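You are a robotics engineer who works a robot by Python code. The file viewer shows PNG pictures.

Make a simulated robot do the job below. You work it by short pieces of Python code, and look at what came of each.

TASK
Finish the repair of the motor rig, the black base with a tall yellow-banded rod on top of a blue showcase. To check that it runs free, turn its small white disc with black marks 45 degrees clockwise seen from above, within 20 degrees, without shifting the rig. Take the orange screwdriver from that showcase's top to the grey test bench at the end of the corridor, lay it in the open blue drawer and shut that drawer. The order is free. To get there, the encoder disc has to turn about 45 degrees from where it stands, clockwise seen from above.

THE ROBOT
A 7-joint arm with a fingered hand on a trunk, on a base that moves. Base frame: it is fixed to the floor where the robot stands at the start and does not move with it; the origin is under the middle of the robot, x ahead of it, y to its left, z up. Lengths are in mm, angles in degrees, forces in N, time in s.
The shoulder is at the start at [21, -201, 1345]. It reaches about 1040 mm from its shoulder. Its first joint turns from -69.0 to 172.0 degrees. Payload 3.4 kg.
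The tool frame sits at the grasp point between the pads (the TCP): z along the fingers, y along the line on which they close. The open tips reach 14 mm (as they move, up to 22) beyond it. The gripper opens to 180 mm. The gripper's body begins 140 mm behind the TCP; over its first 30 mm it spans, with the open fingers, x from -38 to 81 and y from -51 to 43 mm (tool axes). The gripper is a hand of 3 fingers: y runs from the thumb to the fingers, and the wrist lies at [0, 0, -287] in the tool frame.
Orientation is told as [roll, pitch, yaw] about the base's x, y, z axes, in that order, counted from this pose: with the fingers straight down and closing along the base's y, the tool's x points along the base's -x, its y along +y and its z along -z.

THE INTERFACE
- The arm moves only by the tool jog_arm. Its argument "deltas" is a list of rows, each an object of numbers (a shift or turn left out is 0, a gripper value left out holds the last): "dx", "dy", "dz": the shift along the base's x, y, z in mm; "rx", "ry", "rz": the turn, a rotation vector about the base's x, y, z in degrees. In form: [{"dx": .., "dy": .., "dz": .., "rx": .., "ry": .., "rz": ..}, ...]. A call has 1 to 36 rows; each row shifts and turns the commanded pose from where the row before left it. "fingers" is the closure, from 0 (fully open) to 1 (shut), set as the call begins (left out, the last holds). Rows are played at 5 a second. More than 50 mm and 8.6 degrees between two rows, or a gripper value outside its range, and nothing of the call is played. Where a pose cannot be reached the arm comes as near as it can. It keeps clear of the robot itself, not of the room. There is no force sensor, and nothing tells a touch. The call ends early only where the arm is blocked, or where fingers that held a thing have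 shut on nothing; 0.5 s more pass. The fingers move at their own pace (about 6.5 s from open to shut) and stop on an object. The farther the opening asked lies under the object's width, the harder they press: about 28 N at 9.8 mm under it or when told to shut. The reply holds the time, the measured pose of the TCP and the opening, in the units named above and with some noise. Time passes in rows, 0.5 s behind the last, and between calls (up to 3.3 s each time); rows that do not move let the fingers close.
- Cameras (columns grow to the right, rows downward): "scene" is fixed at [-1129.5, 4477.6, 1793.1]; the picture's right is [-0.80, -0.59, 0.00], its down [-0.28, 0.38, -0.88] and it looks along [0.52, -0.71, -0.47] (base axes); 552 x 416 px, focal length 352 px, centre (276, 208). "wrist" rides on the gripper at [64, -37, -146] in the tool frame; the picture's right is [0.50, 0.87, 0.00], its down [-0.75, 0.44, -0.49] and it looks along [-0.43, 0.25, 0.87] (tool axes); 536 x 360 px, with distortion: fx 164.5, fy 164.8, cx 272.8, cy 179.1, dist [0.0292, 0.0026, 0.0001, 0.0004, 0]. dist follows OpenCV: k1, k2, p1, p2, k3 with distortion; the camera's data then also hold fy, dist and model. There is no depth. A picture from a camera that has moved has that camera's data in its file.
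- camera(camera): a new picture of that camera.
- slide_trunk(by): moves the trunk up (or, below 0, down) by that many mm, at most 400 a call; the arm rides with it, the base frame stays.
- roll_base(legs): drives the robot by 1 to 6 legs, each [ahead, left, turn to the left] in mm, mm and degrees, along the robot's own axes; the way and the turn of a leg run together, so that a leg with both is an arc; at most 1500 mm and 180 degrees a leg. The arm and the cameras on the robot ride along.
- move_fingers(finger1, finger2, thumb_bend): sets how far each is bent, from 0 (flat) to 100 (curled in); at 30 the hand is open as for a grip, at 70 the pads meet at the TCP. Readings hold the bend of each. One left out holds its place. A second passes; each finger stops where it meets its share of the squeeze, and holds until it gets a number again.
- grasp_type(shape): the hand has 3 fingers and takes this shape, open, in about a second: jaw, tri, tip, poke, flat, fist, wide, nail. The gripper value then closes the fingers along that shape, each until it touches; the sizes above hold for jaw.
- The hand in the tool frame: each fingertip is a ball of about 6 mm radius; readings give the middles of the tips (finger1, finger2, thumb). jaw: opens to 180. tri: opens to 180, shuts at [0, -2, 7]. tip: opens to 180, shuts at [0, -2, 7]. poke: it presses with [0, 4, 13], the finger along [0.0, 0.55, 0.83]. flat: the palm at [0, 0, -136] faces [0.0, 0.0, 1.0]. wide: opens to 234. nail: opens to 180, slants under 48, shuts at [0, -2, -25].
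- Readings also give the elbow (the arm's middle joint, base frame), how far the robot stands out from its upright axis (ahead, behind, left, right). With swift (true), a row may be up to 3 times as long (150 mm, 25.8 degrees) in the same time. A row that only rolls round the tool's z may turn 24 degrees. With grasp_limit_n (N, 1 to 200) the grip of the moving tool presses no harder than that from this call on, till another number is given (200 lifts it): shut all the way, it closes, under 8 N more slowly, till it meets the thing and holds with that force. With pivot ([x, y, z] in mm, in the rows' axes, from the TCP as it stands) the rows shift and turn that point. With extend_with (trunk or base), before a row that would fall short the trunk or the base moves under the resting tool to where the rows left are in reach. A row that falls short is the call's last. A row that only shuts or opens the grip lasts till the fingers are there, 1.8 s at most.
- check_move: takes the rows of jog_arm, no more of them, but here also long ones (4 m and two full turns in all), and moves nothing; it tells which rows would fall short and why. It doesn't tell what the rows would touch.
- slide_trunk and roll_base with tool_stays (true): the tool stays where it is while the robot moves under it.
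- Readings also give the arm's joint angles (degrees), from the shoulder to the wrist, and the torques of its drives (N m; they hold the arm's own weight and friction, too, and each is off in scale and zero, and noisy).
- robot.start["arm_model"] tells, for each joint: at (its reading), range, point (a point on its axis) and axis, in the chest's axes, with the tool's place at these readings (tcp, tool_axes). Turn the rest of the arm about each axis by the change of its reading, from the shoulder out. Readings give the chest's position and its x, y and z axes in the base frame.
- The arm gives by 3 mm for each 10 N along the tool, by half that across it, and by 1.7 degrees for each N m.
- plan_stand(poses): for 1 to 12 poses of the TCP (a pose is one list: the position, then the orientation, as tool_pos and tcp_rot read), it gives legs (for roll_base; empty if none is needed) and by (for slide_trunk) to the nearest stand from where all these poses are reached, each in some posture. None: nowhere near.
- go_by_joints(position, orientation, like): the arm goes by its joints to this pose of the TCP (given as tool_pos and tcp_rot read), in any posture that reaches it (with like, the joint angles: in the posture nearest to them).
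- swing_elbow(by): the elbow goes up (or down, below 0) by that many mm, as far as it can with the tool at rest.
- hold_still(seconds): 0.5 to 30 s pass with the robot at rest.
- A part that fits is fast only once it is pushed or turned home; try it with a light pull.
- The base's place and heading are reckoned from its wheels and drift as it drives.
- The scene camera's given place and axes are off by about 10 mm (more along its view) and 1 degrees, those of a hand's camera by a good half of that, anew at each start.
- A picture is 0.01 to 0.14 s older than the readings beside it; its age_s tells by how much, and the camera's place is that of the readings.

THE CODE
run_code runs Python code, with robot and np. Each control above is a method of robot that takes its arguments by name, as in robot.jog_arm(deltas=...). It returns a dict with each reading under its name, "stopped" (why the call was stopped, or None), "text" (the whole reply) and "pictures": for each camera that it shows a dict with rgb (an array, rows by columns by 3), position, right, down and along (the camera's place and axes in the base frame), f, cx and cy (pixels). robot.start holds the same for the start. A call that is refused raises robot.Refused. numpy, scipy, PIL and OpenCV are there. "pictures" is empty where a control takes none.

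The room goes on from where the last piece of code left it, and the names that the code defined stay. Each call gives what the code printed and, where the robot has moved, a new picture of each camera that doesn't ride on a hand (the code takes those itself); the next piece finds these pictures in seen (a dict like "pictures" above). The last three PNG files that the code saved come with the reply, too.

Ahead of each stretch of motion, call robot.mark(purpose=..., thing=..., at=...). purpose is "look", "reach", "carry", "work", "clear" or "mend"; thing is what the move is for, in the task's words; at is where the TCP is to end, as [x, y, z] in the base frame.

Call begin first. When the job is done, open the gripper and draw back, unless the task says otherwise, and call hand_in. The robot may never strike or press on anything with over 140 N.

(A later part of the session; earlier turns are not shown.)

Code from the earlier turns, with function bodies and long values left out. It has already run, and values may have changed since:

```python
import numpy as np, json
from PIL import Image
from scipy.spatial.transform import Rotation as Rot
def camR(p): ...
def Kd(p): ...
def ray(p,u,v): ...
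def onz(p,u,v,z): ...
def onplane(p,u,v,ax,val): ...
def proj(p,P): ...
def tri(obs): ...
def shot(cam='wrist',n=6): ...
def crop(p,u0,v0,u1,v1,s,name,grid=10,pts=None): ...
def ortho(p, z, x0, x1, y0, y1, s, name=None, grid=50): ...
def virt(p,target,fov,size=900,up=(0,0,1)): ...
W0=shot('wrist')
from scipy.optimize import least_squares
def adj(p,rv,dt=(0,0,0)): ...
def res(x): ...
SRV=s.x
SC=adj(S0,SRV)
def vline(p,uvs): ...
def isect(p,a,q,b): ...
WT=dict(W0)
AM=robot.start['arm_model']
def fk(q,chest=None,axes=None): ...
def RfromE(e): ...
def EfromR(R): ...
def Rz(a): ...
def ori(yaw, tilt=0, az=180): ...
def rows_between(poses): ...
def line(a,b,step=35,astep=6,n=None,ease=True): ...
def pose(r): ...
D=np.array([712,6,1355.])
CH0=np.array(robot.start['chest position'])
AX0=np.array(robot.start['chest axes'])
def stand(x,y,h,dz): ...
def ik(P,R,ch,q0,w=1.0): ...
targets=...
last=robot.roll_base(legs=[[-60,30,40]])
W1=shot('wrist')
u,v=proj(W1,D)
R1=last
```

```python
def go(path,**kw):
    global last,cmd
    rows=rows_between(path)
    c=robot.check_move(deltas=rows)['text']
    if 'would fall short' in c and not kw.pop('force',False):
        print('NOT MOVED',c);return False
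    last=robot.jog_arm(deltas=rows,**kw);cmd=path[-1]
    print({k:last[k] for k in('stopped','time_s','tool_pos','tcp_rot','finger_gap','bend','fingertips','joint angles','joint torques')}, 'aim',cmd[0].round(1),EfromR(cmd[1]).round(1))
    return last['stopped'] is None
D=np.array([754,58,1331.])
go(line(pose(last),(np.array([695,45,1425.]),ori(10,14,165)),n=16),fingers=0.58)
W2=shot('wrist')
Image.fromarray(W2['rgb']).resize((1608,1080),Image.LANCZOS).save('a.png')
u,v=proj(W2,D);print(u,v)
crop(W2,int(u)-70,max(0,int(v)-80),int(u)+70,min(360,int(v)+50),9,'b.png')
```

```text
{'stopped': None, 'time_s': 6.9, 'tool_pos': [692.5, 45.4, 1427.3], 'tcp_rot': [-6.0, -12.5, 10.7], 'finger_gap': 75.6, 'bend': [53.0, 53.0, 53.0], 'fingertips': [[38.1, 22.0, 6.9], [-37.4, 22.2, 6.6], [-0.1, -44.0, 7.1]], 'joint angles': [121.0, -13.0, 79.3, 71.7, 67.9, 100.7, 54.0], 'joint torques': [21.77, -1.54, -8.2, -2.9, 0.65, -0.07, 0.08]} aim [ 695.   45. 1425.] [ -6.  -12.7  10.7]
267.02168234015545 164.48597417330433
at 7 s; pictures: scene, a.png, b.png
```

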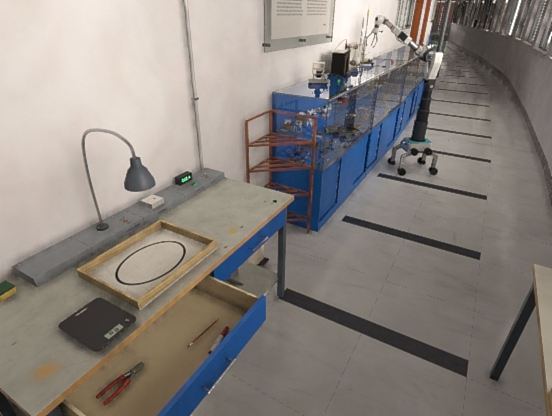

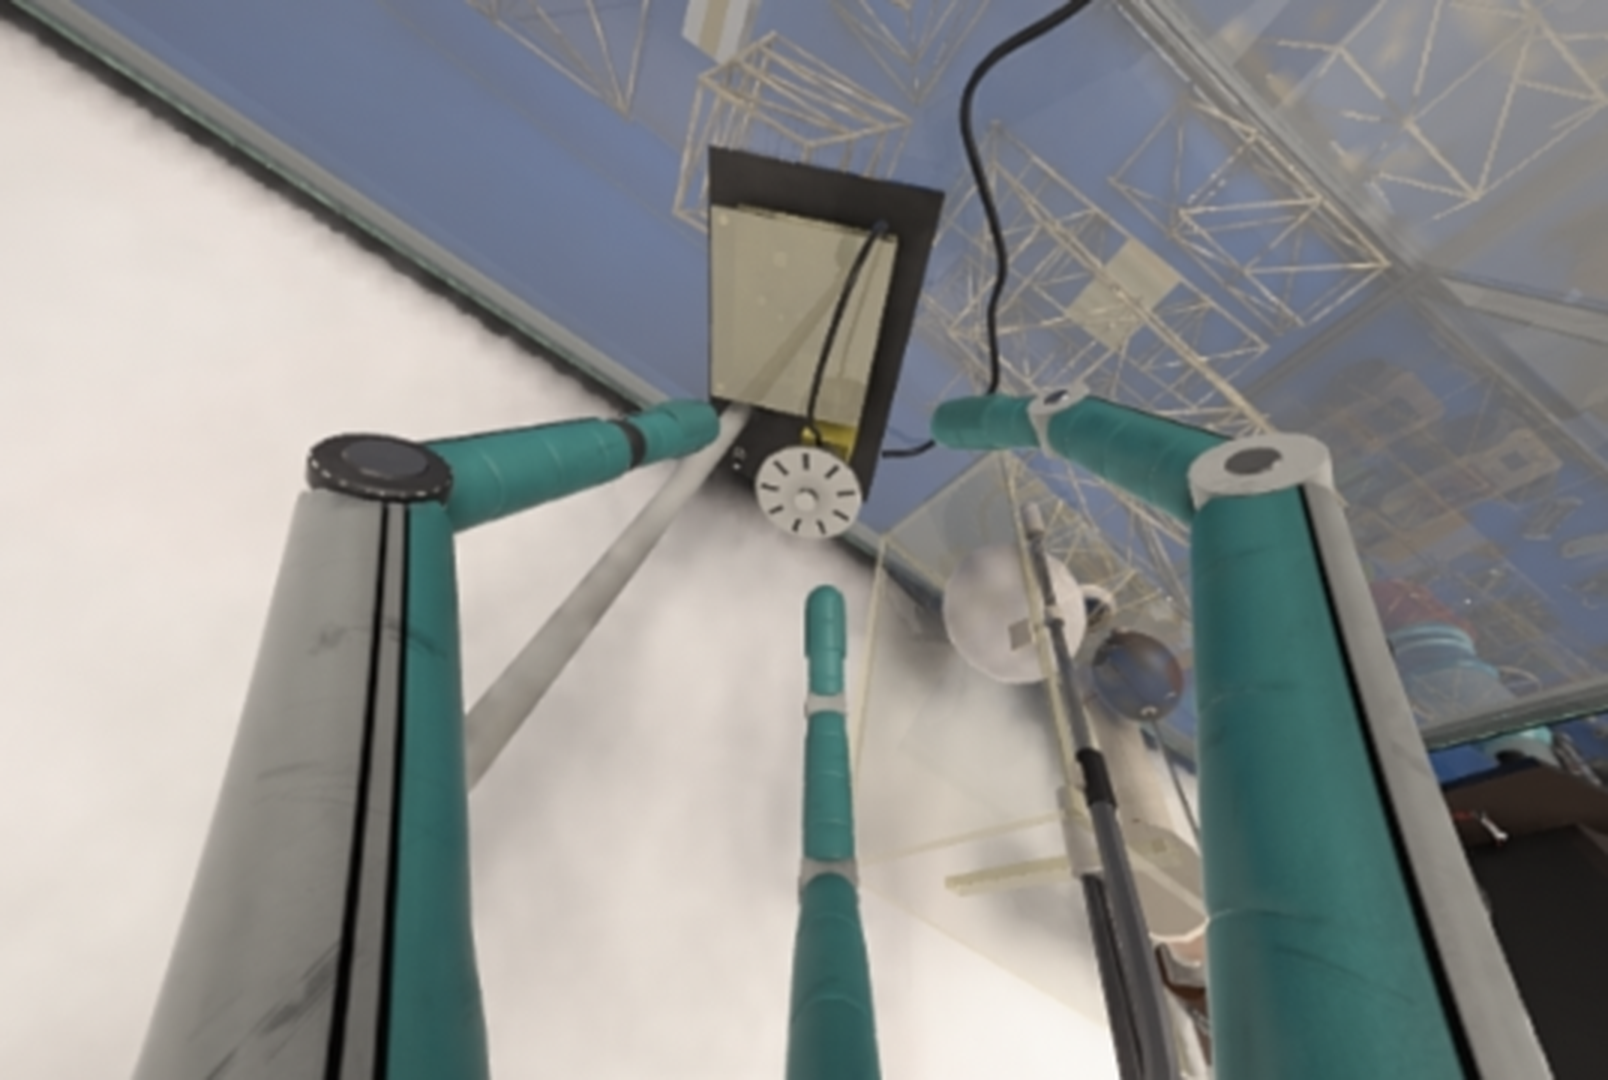

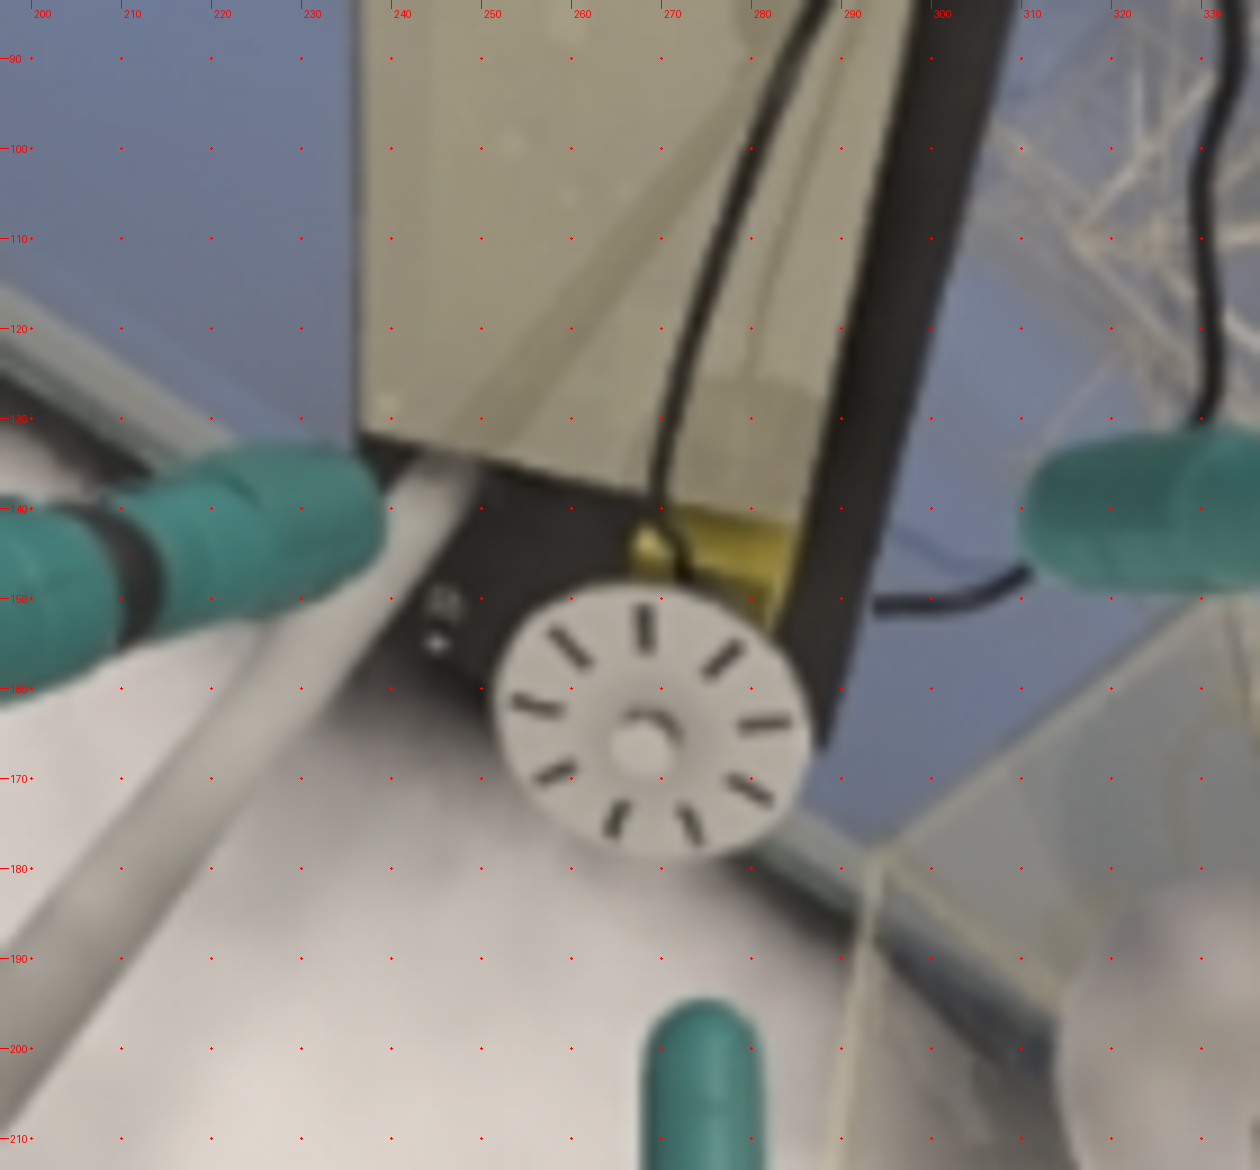

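```python
R2=last
def sphere_outline(p,C,r,n=24):
    C=np.array(C,float);a=C-p['position'];a/=np.linalg.norm(a);e1=np.cross(a,[1,0,0]);e1/=np.linalg.norm(e1);e2=np.cross(a,e1)
    t=np.linspace(0,2*np.pi,n,endpoint=False);return proj(p,C+r*(np.cos(t)[:,None]*e1+np.sin(t)[:,None]*e2))
WT['rgb']=W2['rgb']
print(proj(WT,R2['fingertips']))
crop(WT,205,120,345,220,10,'a.png',pts=np.vstack([sphere_outline(WT,c,6) for c in R2['fingertips']]))
P,R=pose(R2);print('cam in tool',R.T@(W2['position']-P),R.T@camR(W2))
feats={'disc':[(352.5,314),(210.7,243.2),(268.8,164.6)],'cL':[(359,261.5),(259.3,191),(314.5,63.5)],'cR':[(323,261),(218.5,164.5),(235.5,48)],'topR':[(330.5,276.5),(215.8,183.5),(237,68)],'topL':[(358,276.5),(247,201),(299,79.5)],'acryl':[(369,277.5),(254,228.5),(332,149)]}
for n,uv in feats.items(): print(n,tri([(w,*x) for w,x in zip((W0,W1,W2),uv)]),tri([(w,*x) for w,x in zip((W1,W2),uv[1:])]))
a2=vline(W2,[(246,137),(226,168),(200,198),(160,245)]);print(a2,isect(W1,36.4,W2,np.mean(a2)),vline(W2,[(197,188),(197,209)]))
for name,e,uvs in[('thumb',np.array([0,-1.,0]),[(127,153.5),(102,155),(150,161)]),('f1',np.array([.866,.5,0]),[(417,153),(444,157),(396,161),(352,132)])]:
    n=np.cross(e,[0,0,1])
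    for uv in uvs:
        r_=ray(WT,*uv);o=WT['position'];out=[]
        for off in(8,10):
            t=(np.sign(o@n)*off-o@n)/(r_@n);P=o+t*r_;out.append((round(float(P@e),1),round(float(P[2]),1)))
        print(name,uv,out)
print('acryl bar tip',tri([(W1,210,341),(W2,316,294.5)]))
print('acryl black',tri([(W1,247,323),(W2,365,258)]))
```

```text
[[312.555 147.579]
 [273.349 202.325]
 [233.307 147.594]]
cam in tool [  64.429  -37.361 -145.767] [[ 0.499 -0.753 -0.428]
 [ 0.866  0.433  0.248]
 [-0.001 -0.495  0.869]]
disc (array([ 754.834,   59.937, 1329.767]), [array([-0.25 , -0.023]), array([ 1.126, -0.086]), array([-1.032,  0.496])]) (array([ 756.32 ,   60.51 , 1328.132]), [array([ 0.928, -0.344]), array([-1.089,  0.703])])
cL (array([ 615.505,   17.496, 1231.063]), [array([-0.606, -0.17 ]), array([0.805, 0.673]), array([-0.645, -0.272])]) (array([ 616.703,   17.972, 1226.69 ]), [array([0.574, 0.052]), array([-1.003,  0.513])])
cR (array([ 681.578,  -93.246, 1231.502]), [array([-0.565,  0.283]), array([0.793, 0.18 ]), array([ 0.177, -0.222])]) (array([ 682.883,  -93.914, 1230.672]), [array([ 0.294, -0.026]), array([-0.363,  0.254])])
topR (array([ 690.55 ,  -66.413, 1274.323]), [array([-0.152,  0.367]), array([ 0.579, -0.409]), array([0.079, 0.453])]) (array([ 690.307,  -66.617, 1276.41 ]), [array([ 0.364, -0.054]), array([-0.459,  0.31 ])])
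topL (array([ 642.18 ,   12.081, 1272.187]), [array([-0.789, -0.27 ]), array([1.598, 0.937]), array([-1.731,  0.031])]) (array([ 644.165,   12.719, 1266.706]), [array([1.265, 0.034]), array([-2.061,  1.035])])
acryl (array([ 696.685,  166.36 , 1204.455]), [array([-0.54 ,  0.247]), array([ 0.76 , -0.142]), array([-0.006,  0.226])]) (array([ 696.831,  164.164, 1207.119]), [array([0.394, 0.021]), array([-0.62 ,  0.187])])
[np.float64(-0.8785692177889214), np.float64(0.8721869156701026), np.float64(-0.02719885677578957), np.float64(-0.6078083565540575)] [790.691   5.675] [np.float64(-3.232579982210716), np.float64(1.5274087686560678)]
thumb (127, 153.5) [(79.8, -75.1), (78.2, -77.7)]
thumb (102, 155) [(83.7, -82.1), (82.0, -84.4)]
thumb (150, 161) [(71.3, -73.6), (70.1, -76.1)]
f1 (417, 153) [(79.5, -74.1), (78.0, -76.7)]
f1 (444, 157) [(82.8, -83.1), (81.1, -85.3)]
f1 (396, 161) [(71.3, -73.5), (70.0, -76.1)]
f1 (352, 132) [(72.7, -20.8), (71.5, -25.3)]
acryl bar tip (array([ 822.633,  249.774, 1444.085]), [array([ 0.506, -0.798]), array([-0.398,  0.959])])
acryl black (array([ 684.385,  164.739, 1459.242]), [array([0.856, 0.061]), array([-1.966, -0.011])])
at 7 s; pictures: a.png
```

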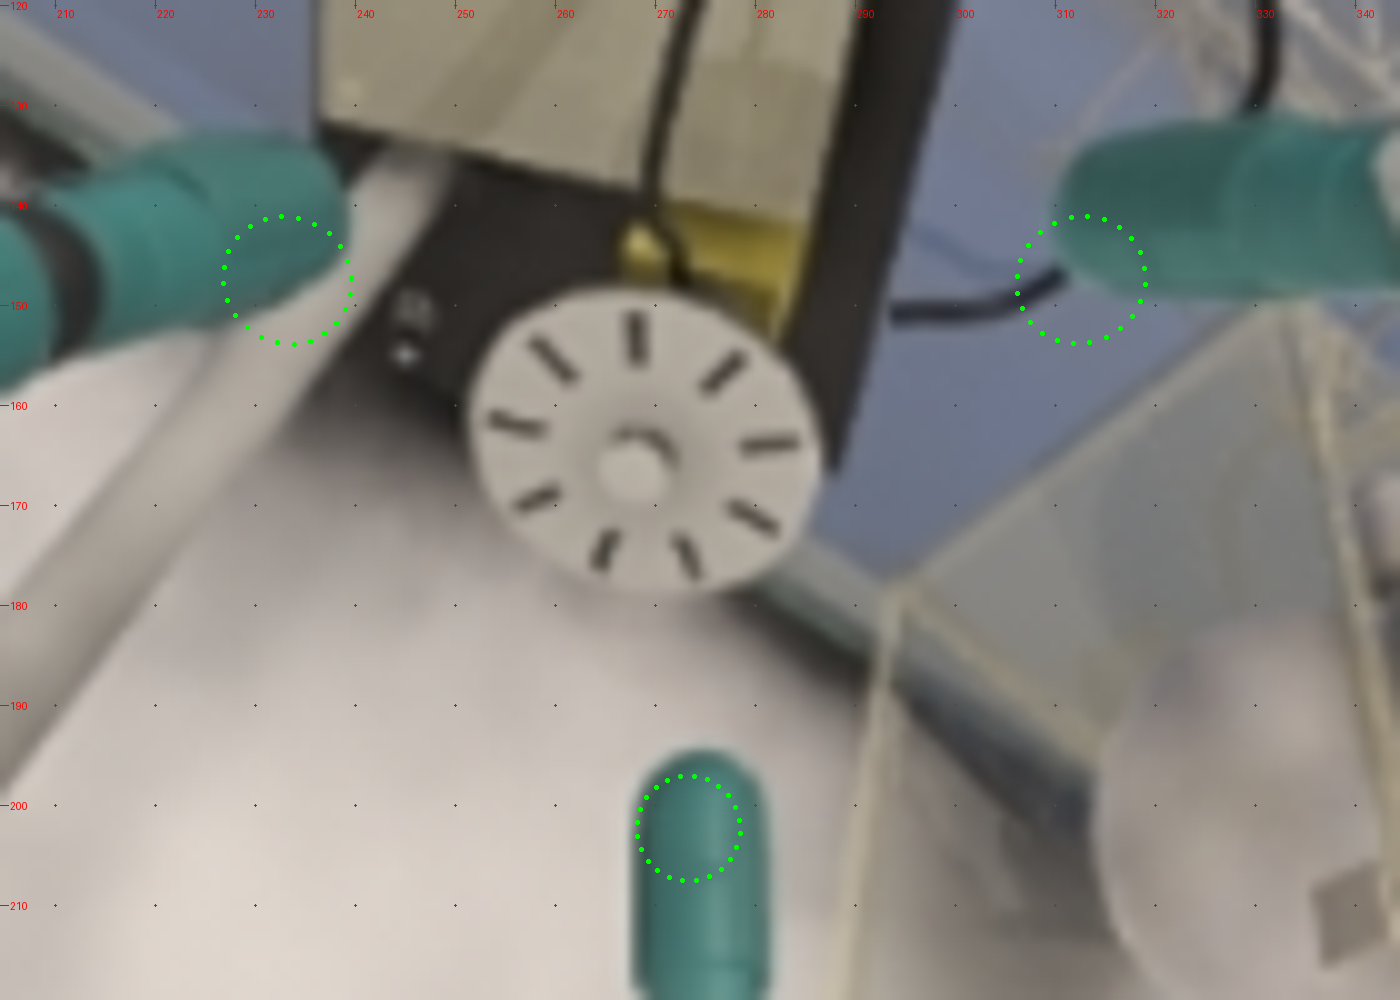

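```python
S2=adj(shot('scene'),SRV)
_,_,pts=fk(R2['joint angles'],R2['chest position'],R2['chest axes']);print(pts)
crop(S2,350,0,450,70,13,'a.png',pts=proj(S2,pts))
_,_,pts=fk(AM['at'],CH0,AX0)
crop(SC,350,0,450,70,13,'b.png',pts=proj(S2,pts))
```

```text
[[  32.418  -73.089 1344.771]
 [  80.822 -130.25  1344.824]
 [ 137.814  -47.979 1402.295]
 [ 293.06   122.681 1544.995]
 [ 393.303  104.375 1604.589]
 [ 617.937   64.872 1708.161]
 [ 630.998   61.466 1654.837]]
at 7 s; pictures: a.png, b.png
```

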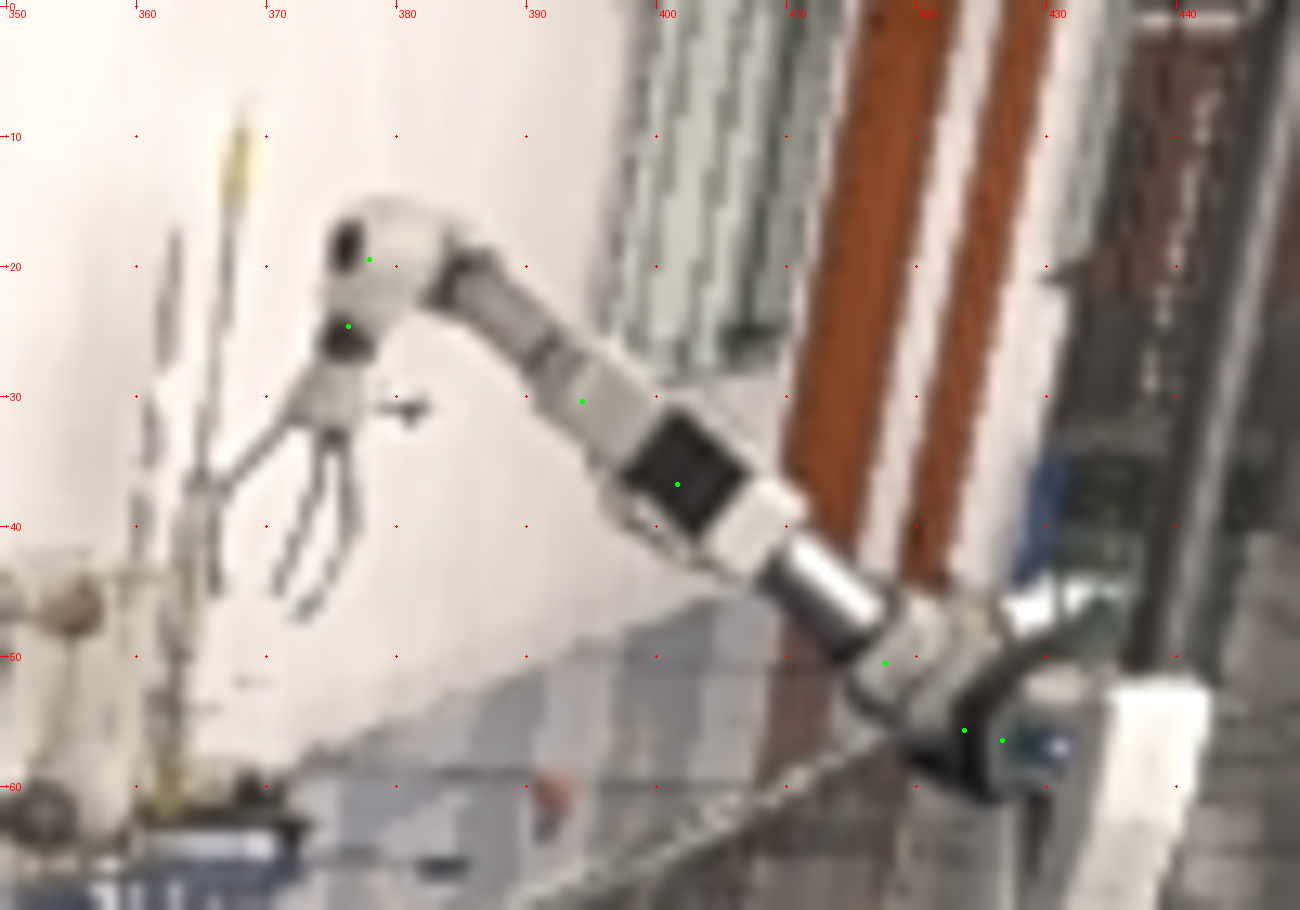

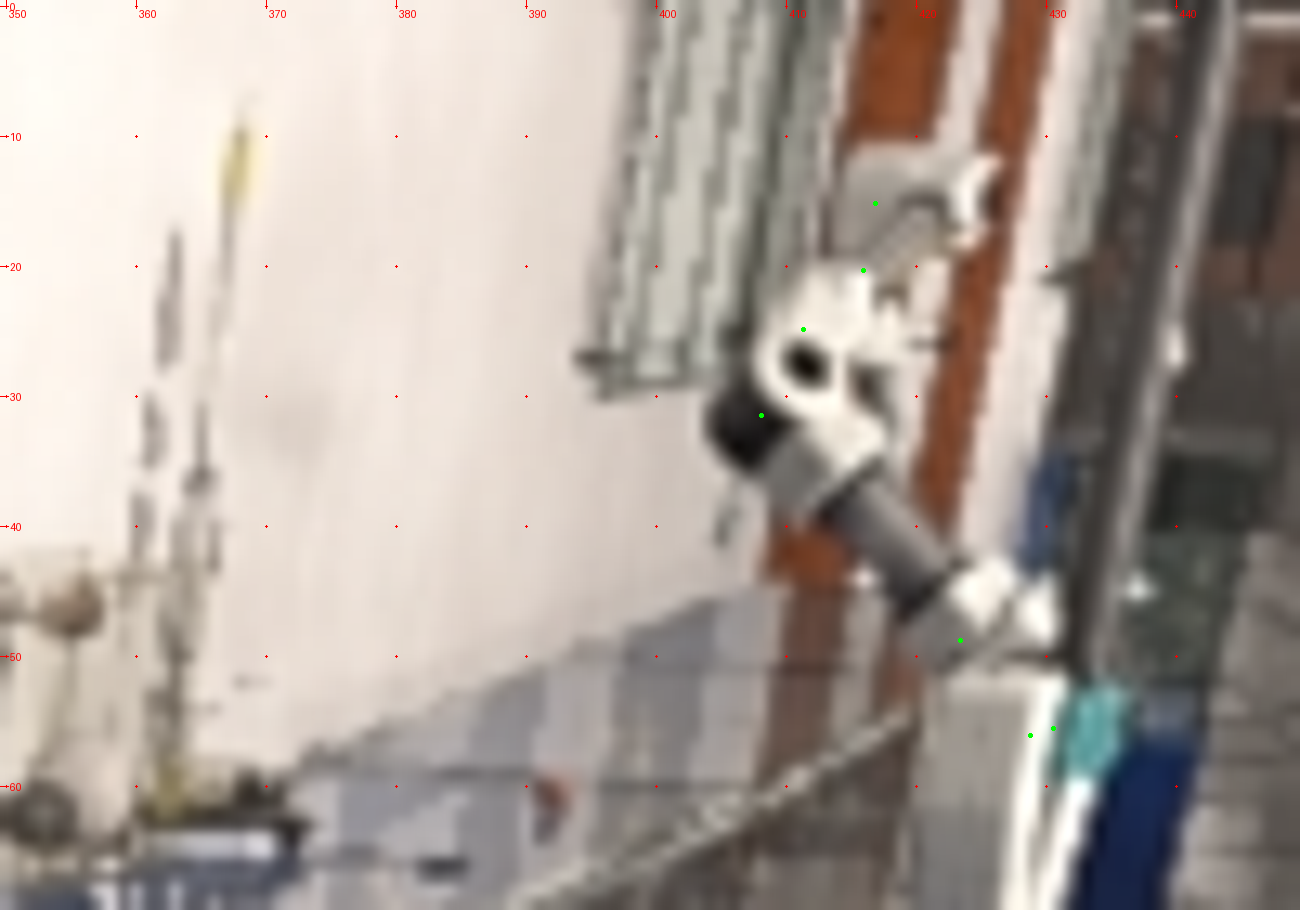

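```python
def tool_cam(W,r):
    P,R=pose(r);q=dict(W);M=R.T@camR(W);q.update(position=R.T@(W['position']-P),right=M[:,0],down=M[:,1],along=M[:,2]);return q
WT['rgb']=W1['rgb']
pts=np.vstack([sphere_outline(WT,c,6) for c in R1['fingertips']])
crop(WT,145,92,195,137,14,'t1.png',pts=pts,grid=5);crop(WT,358,92,408,137,14,'t2.png',pts=pts,grid=5);crop(WT,260,220,290,265,14,'t3.png',pts=pts,grid=5)
Image.fromarray(np.hstack([np.array(Image.open(f't{i}.png')) for i in(1,2,3)])).save('a.png')
import os
for i in(1,2,3): os.remove(f't{i}.png')
crop(W2,215,0,345,110,10,'b.png')
crop(W1,190,70,320,200,10,'c.png')
```

```text
at 7 s; pictures: a.png, b.png, c.png
```

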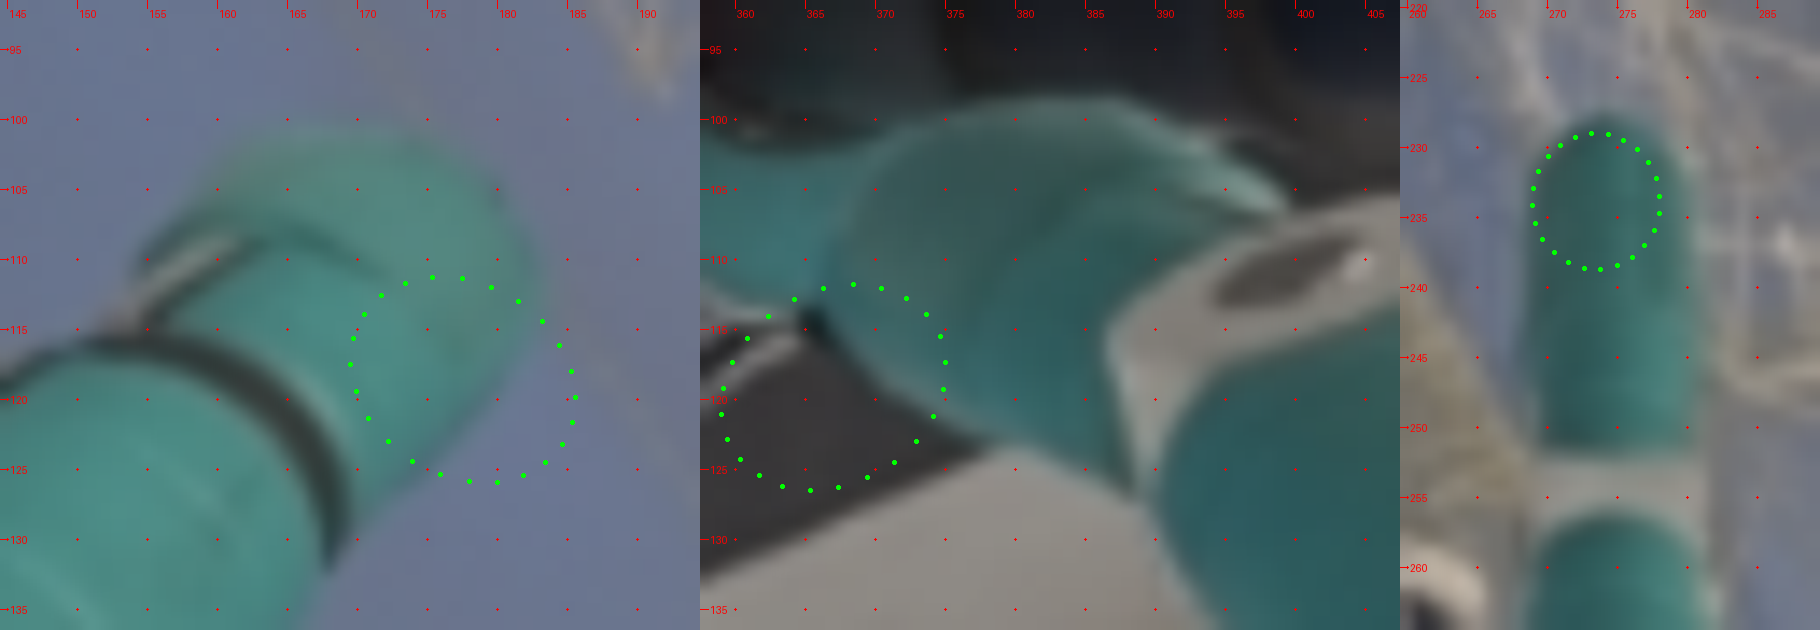

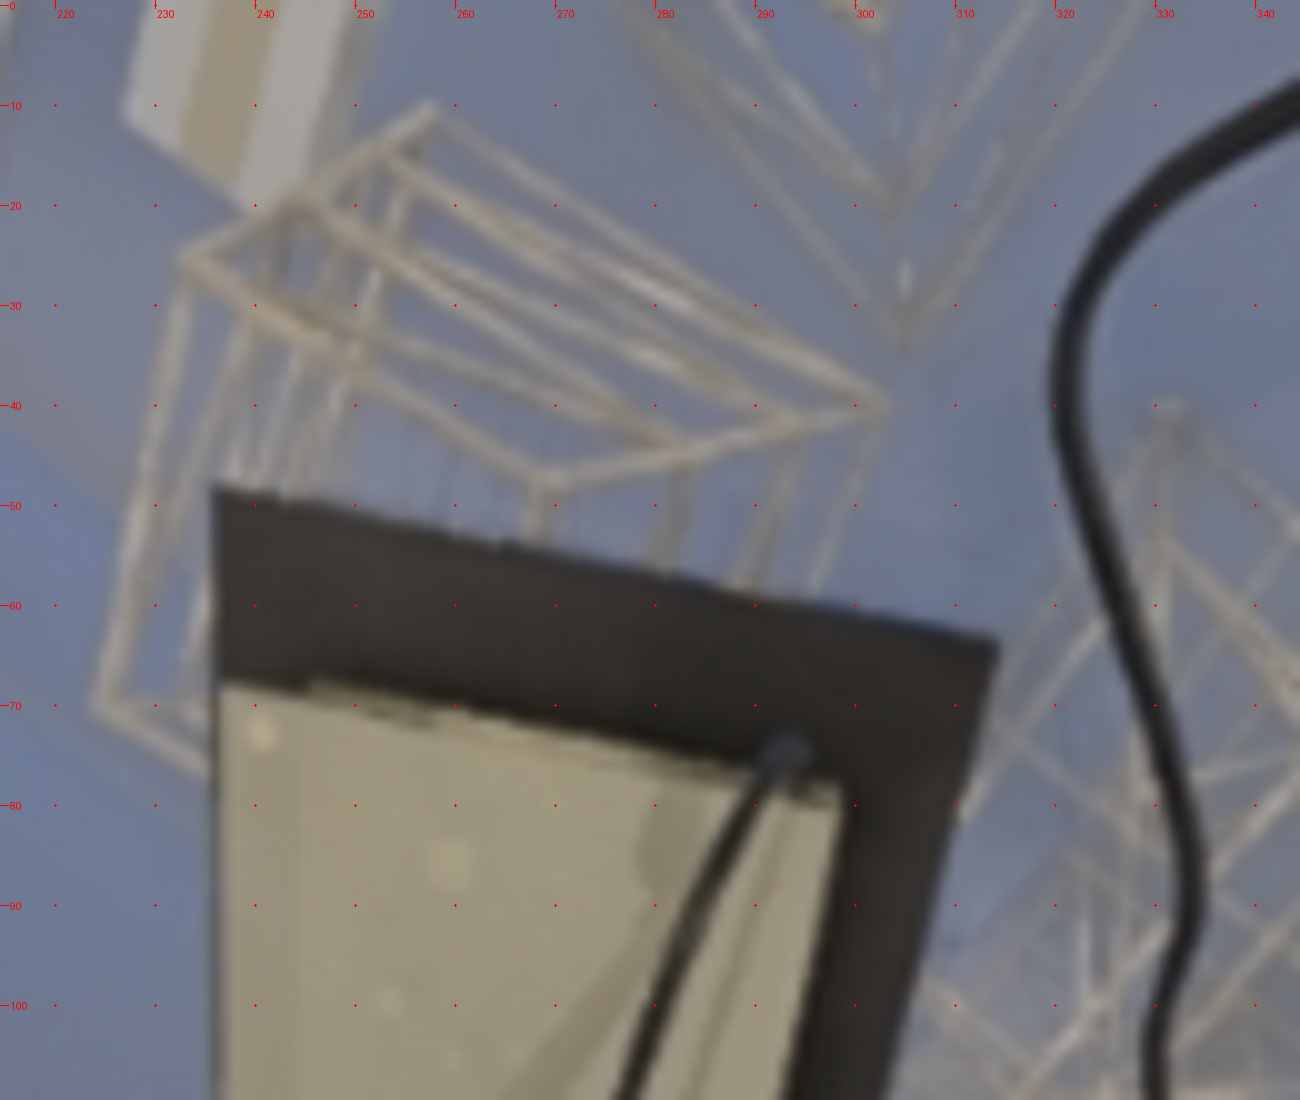

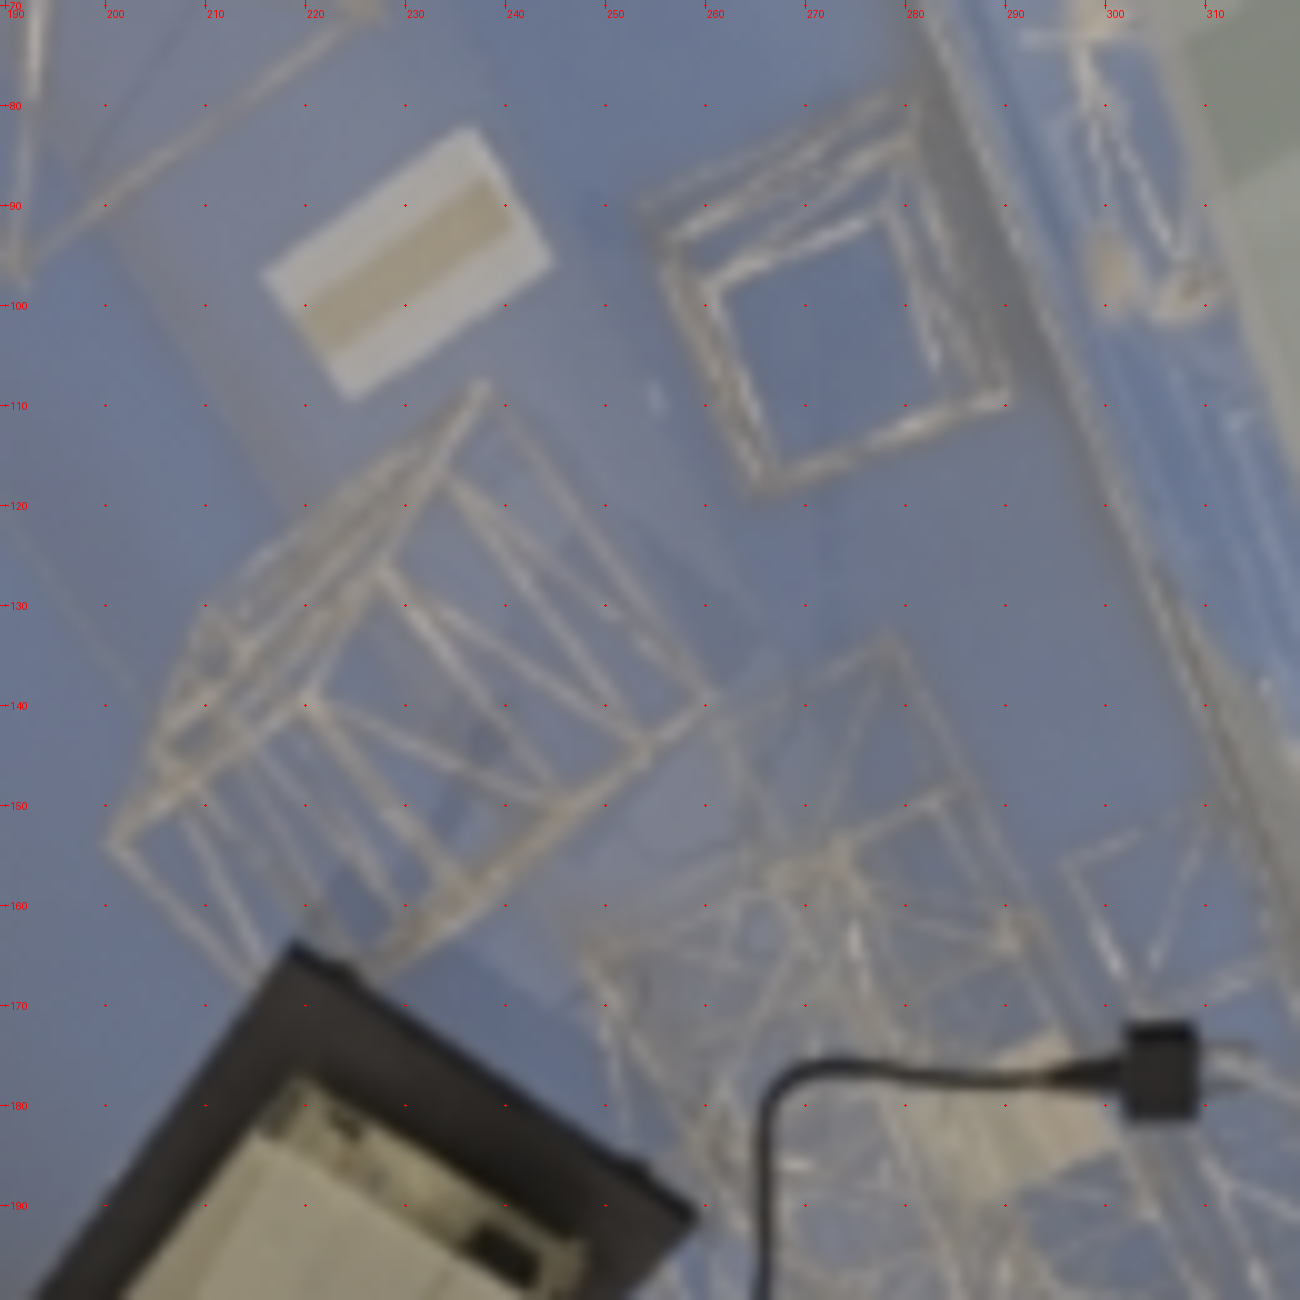

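```python
def fixw(p,x=None):
    x=WX if x is None else x
    q=dict(p);M=camR(p);M2=M@Rot.from_rotvec(np.radians(x[:3])).as_matrix()
    q.update(position=np.array(p['position'])+M@x[3:6],right=M2[:,0],down=M2[:,1],along=M2[:,2]);return q
sil=[(R1['fingertips'][2],[(173,101),(179,104.5),(182.7,110),(182.5,116)],0),
     (R1['fingertips'][0],[(374,100),(368.5,104.3),(366.3,110),(367,115),(371,119.7)],0),
     (R1['fingertips'][1],[(268.8,233),(270.3,229.5),(274.2,227.7),(278.2,229.5),(279.9,233)],0),
     (R2['fingertips'][2],[(231,133),(236.8,135.3),(239.3,141),(237.5,146),(234,148.3)],1),
     (R2['fingertips'][0],[(316,133.3),(311.7,136),(310,141.5),(312.3,146),(317,148.7)],1),
     (R2['fingertips'][1],[(268,201),(270,196.5),(274.7,194.3),(279.3,196.5),(281.3,201)],1)]
F={'disc':[(352.5,314),(210.7,243.2),(268.9,164.4)],'cL':[(359,261.5),(259.3,191.2),(314.4,64.3)],'cR':[(323,261),(218.7,164),(235.7,48)],'topR':[(330.5,276.5),(215.8,183.5),(236.5,67.7)],'acryl':[(369,277.5),(254,228.5),(332,149)],
 'plug':[(387,235),(305.5,176.7),None],'t1':[None,(238,108.3),(257.5,10.7)],'t2':[None,(260.2,139.2),(302.3,40)],'t3':[None,(220.3,139.7),(233.7,25.5)],'t4':[None,(201.3,153.5),(224.5,70.3)],'lab':[None,(224.7,109.6),(226.6,11)],'t5':[(218,213.3),(191,96.5),(209,38.5)],'back':[(316,292),(182.8,212.5),None],'bar':[None,(210,341),(316,294.5)]}
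Ws=[W0,W1,W2];names=list(F)
X0=np.array([tri([(w,*uv) for w,uv in zip(Ws,F[n]) if uv])[0] for n in names])
def res(x):
    c=fixw(WT,x);r=[]
    rho,dr0,dz0,dr1,dz1=x[6:11]
    for C,uvs,k in sil:
        C=np.array(C);e=np.r_[C[:2]/np.linalg.norm(C[:2]),0];C=C+e*[dr0,dr1][k]+np.array([0,0,[dz0,dz1][k]])
        for uv in uvs: r.append((np.linalg.norm(np.cross(C-c['position'],ray(c,*uv)))-rho)/0.5)
    cams=[adj(fixw(W0,x),[0,0,x[13]],[x[11],x[12],0]),fixw(W1,x),fixw(W2,x)]
    X=x[14:].reshape(-1,3)
    for n,P in zip(names,X):
        for w,uv in zip(cams,F[n]):
            if uv: r+=list((proj(w,P)-uv)/0.5)
    r+=list(x[:3]/0.6)+list(x[3:6]/[5,5,9])+[(rho-7)/1.5]+list(x[7:11]/1.5)+[x[11]/4,x[12]/4,x[13]/.5]
    return r
s=least_squares(res,np.r_[np.zeros(6),7,np.zeros(7),X0.ravel()],loss='soft_l1')
print(s.x[:14]);print(np.sqrt(np.diag(np.linalg.inv(s.jac.T@s.jac)))[:17]);print(s.fun.round(1))
WX=s.x[:6].copy();XB=dict(zip(names,s.x[14:].reshape(-1,3)));print(XB)
C0=adj(fixw(W0),[0,0,s.x[13]],[s.x[11],s.x[12],0]);C1=fixw(W1);C2=fixw(W2)
D=XB['disc'].copy()
ortho(C2,D[2],D[0]-50,D[0]+50,D[1]-50,D[1]+50,8,'a.png',grid=10)
a0=vline(C0,[(328.3,295),(335.5,320),(347,359)]);a1=vline(C1,[(197,214),(178,248),(157.5,280)]);a2=vline(C2,[(246,137),(226,168),(200,198),(160,245)])
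print(a0,a1,a2,isect(C1,np.mean(a1),C2,np.mean(a2)),isect(C0,np.mean(a0),C2,np.mean(a2)))
```

```text
[ 0.2   -0.162  0.032 -0.936  4.775  5.591  7.202  2.084 -0.444  2.134 -0.115  1.595  3.763 -0.016]
[0.152 0.235 0.13  0.766 0.743 2.272 0.226 1.378 1.173 0.699 1.157 3.236 4.415 0.295 2.288 1.356 3.353]
[ -0.2  -0.4   0.2   1.    2.    0.7  -1.2  -1.6   0.6   1.    0.9   0.1  -1.   -1.2  -0.5   0.2   0.3   0.   -0.2  -0.8  -0.4  -0.6  -1.2   0.1
   0.7   0.2   0.5   0.    0.5   0.5   0.1   0.5  -0.9  -0.5   0.5  -0.2  -0.5  -0.1   1.   -0.   -0.2  -0.9   0.3  -0.9   0.3   0.9  -0.4   0.2
   1.3  -1.4  -1.9   1.   -0.1  -0.3   0.5   0.1  -0.6   0.3   0.1  -0.4   0.1   0.3   0.1   0.3  -0.   -0.2   0.1   0.3   0.   -0.2   0.    0.5
  -0.   -0.3   0.1  -0.5   0.1   0.3  -0.2 -13.9   0.1   0.9  -0.3  96.  -13.9   0.    0.2  -1.6   0.3   0.3  -0.2  -0.2   0.    0.   -0.   -0.
   0.    0.3  -0.3   0.1  -0.2   1.    0.6   0.1   1.4  -0.3   1.4  -0.1   0.4   0.9  -0. ]
{'disc': array([ 760.99 ,   63.503, 1325.461]), 'cL': array([ 621.95 ,   21.634, 1226.962]), 'cR': array([ 687.299,  -90.976, 1228.272]), 'topR': array([ 695.787,  -64.746, 1272.617]), 'acryl': array([ 703.306,  169.548, 1199.983]), 'plug': array([ 488.457,   31.986, 1205.482]), 't1': array([ 653.511, -179.455,  910.299]), 't2': array([617.842, -37.414, 907.879]), 't3': array([ 680.11 , -132.702, 1156.874]), 't4': array([ 753.959, -115.099, 1154.092]), 'lab': array([ 690.935, -202.198, 1031.023]), 't5': array([ 805.051, -274.883,  904.555]), 'back': array([ 864.377,   13.468, 1226.052]), 'bar': array([ 816.261,  238.659, 1447.098])}
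[np.float64(46.6625423179071), np.float64(46.78018475426029), np.float64(46.95996423453512)] [np.float64(35.93479725470773), np.float64(36.365565888252576), np.float64(36.071385669038676)] [np.float64(-1.3651246185188097), np.float64(0.5057649667346426), np.float64(-0.3205728388787055), np.float64(-0.8345502667708313)] [791.868   8.206] [794.281   8.185]
at 7 s; pictures: a.png
```

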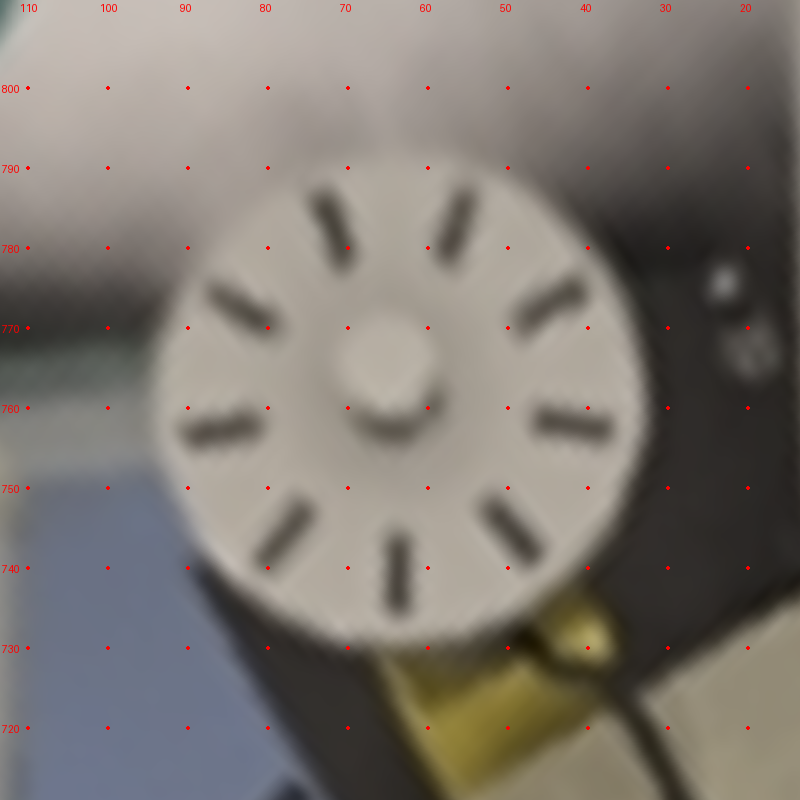

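```python
ROD=np.array([793,8.2]);POST=np.array([690,168.])
def clear_report(r):
    _,T,pts=fk(r['joint angles'],r['chest position'],r['chest axes'])
    P,R=pose(r);w=P-287*R[:,2];fa=pts[5]-pts[4];fa/=np.linalg.norm(fa);b=np.cross(R[:,2],fa);b/=np.linalg.norm(b)
    seg=w+np.linspace(0,110,12)[:,None]*b
    print('wrist',w.round(),'bulge dir',b,'rod gap',np.linalg.norm(seg[:,:2]-ROD,axis=1).min()-54,'post gap',np.linalg.norm(w[:2]-POST)-55)
    for n,t in zip(('f1','f2','th'),r['fingertips']):
        t=np.array(t);e=np.r_[t[:2]/np.linalg.norm(t[:2]),0];ch=[t,e*(np.linalg.norm(t[:2])+20)+[0,0,-17],e*76+[0,0,-75],e*25+[0,0,-140]]
        S=np.vstack([np.linspace(a,b_,8) for a,b_ in zip(ch[:-1],ch[1:])])@R.T+P
        print(n,(P+R@t).round(1),'rod',round(np.linalg.norm(S[:,:2]-ROD,axis=1).min()-17),'post',round(np.linalg.norm(S[:,:2]-POST,axis=1).min()-18))
# cable
c1=np.array([(217,233),(223,234.5),(230,230),(237,223),(243,212),(246,205)]);c1=np.vstack([np.linspace(a,b,20) for a,b in zip(c1[:-1],c1[1:])])
for uv in[(272,147),(269.5,138),(271,128),(275,115),(283,92)]:
    o=[tri([(C1,*a),(C2,*uv)]) for a in c1];k=np.argmin([np.abs(x[1]).sum() for x in o]);print('cable',(o[k][0]-D).round(),o[k][1])
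print('wall',[onz(C2,*uv,1200).round() for uv in[(0,5),(100,72),(170,117),(290,190)]])
Rg=ori(0,11,205)
def gpos(D): return D+np.array([3*np.cos(np.radians(27)),3*np.sin(np.radians(27)),-5.7])-7*Rg[:,2]
G=gpos(D)
pre=G-42*Rg[:,2]
go(line(cmd,(pre,Rg),n=8),fingers=0.55)
R3=last;clear_report(last)
W3=shot('wrist');C3=fixw(W3)
u,v=proj(C3,D);print(u,v)
Image.fromarray(W3['rgb']).resize((1608,1080),Image.LANCZOS).save('a.png')
crop(C3,205,105,345,225,9,'b.png',pts=[(u,v)])
ortho(C3,D[2],D[0]-50,D[0]+50,D[1]-50,D[1]+50,8,'c.png',grid=10)
```

```text
cable [-25. -15. -10.] [array([ 0.031, -0.009]), array([-0.039,  0.023])]
cable [-44. -30.  10.] [array([ 0.052, -0.014]), array([-0.069,  0.041])]
cable [-63. -39.  25.] [array([-0.039,  0.009]), array([ 0.056, -0.032])]
cable [-80. -45.  27.] [array([ 0.042, -0.008]), array([-0.064,  0.036])]
cable [-103.  -54.   17.] [array([ 0.04 , -0.003]), array([-0.066,  0.036])]
wall [array([ 943., -478., 1200.]), array([ 931., -318., 1200.]), array([ 915., -164., 1200.]), array([ 865.,  189., 1200.])]
{'stopped': None, 'time_s': 9.0, 'tool_pos': [753.5, 60.8, 1368.5], 'tcp_rot': [4.4, -9.9, -0.4], 'finger_gap': 80.5, 'bend': [52.0, 52.0, 52.0], 'fingertips': [[40.3, 22.2, 6.5], [-40.4, 22.8, 7.4], [-0.1, -47.3, 7.5]], 'joint angles': [117.3, -2.2, 84.6, 59.9, 76.8, 100.5, 69.8], 'joint torques': [22.5, -2.7, -7.05, -2.94, 0.92, -0.16, 0.14]} aim [ 755.2   60.9 1367.9] [  4.7 -10.   -0.4]
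wrist [ 704.   39. 1650.] bulge dir [-0.072 -0.993 -0.089] rod gap 36.966019184459356 post gap 74.64876365129808
f1 [ 714.8   83.7 1356.9] rod 84 post 58
f2 [ 794.4   83.8 1369.9] rod 51 post 104
th [ 755.2   14.2 1357.6] rod 21 post 130
272.19144111217105 150.8559307637049
at 9 s; pictures: scene, a.png, b.png, c.png
```

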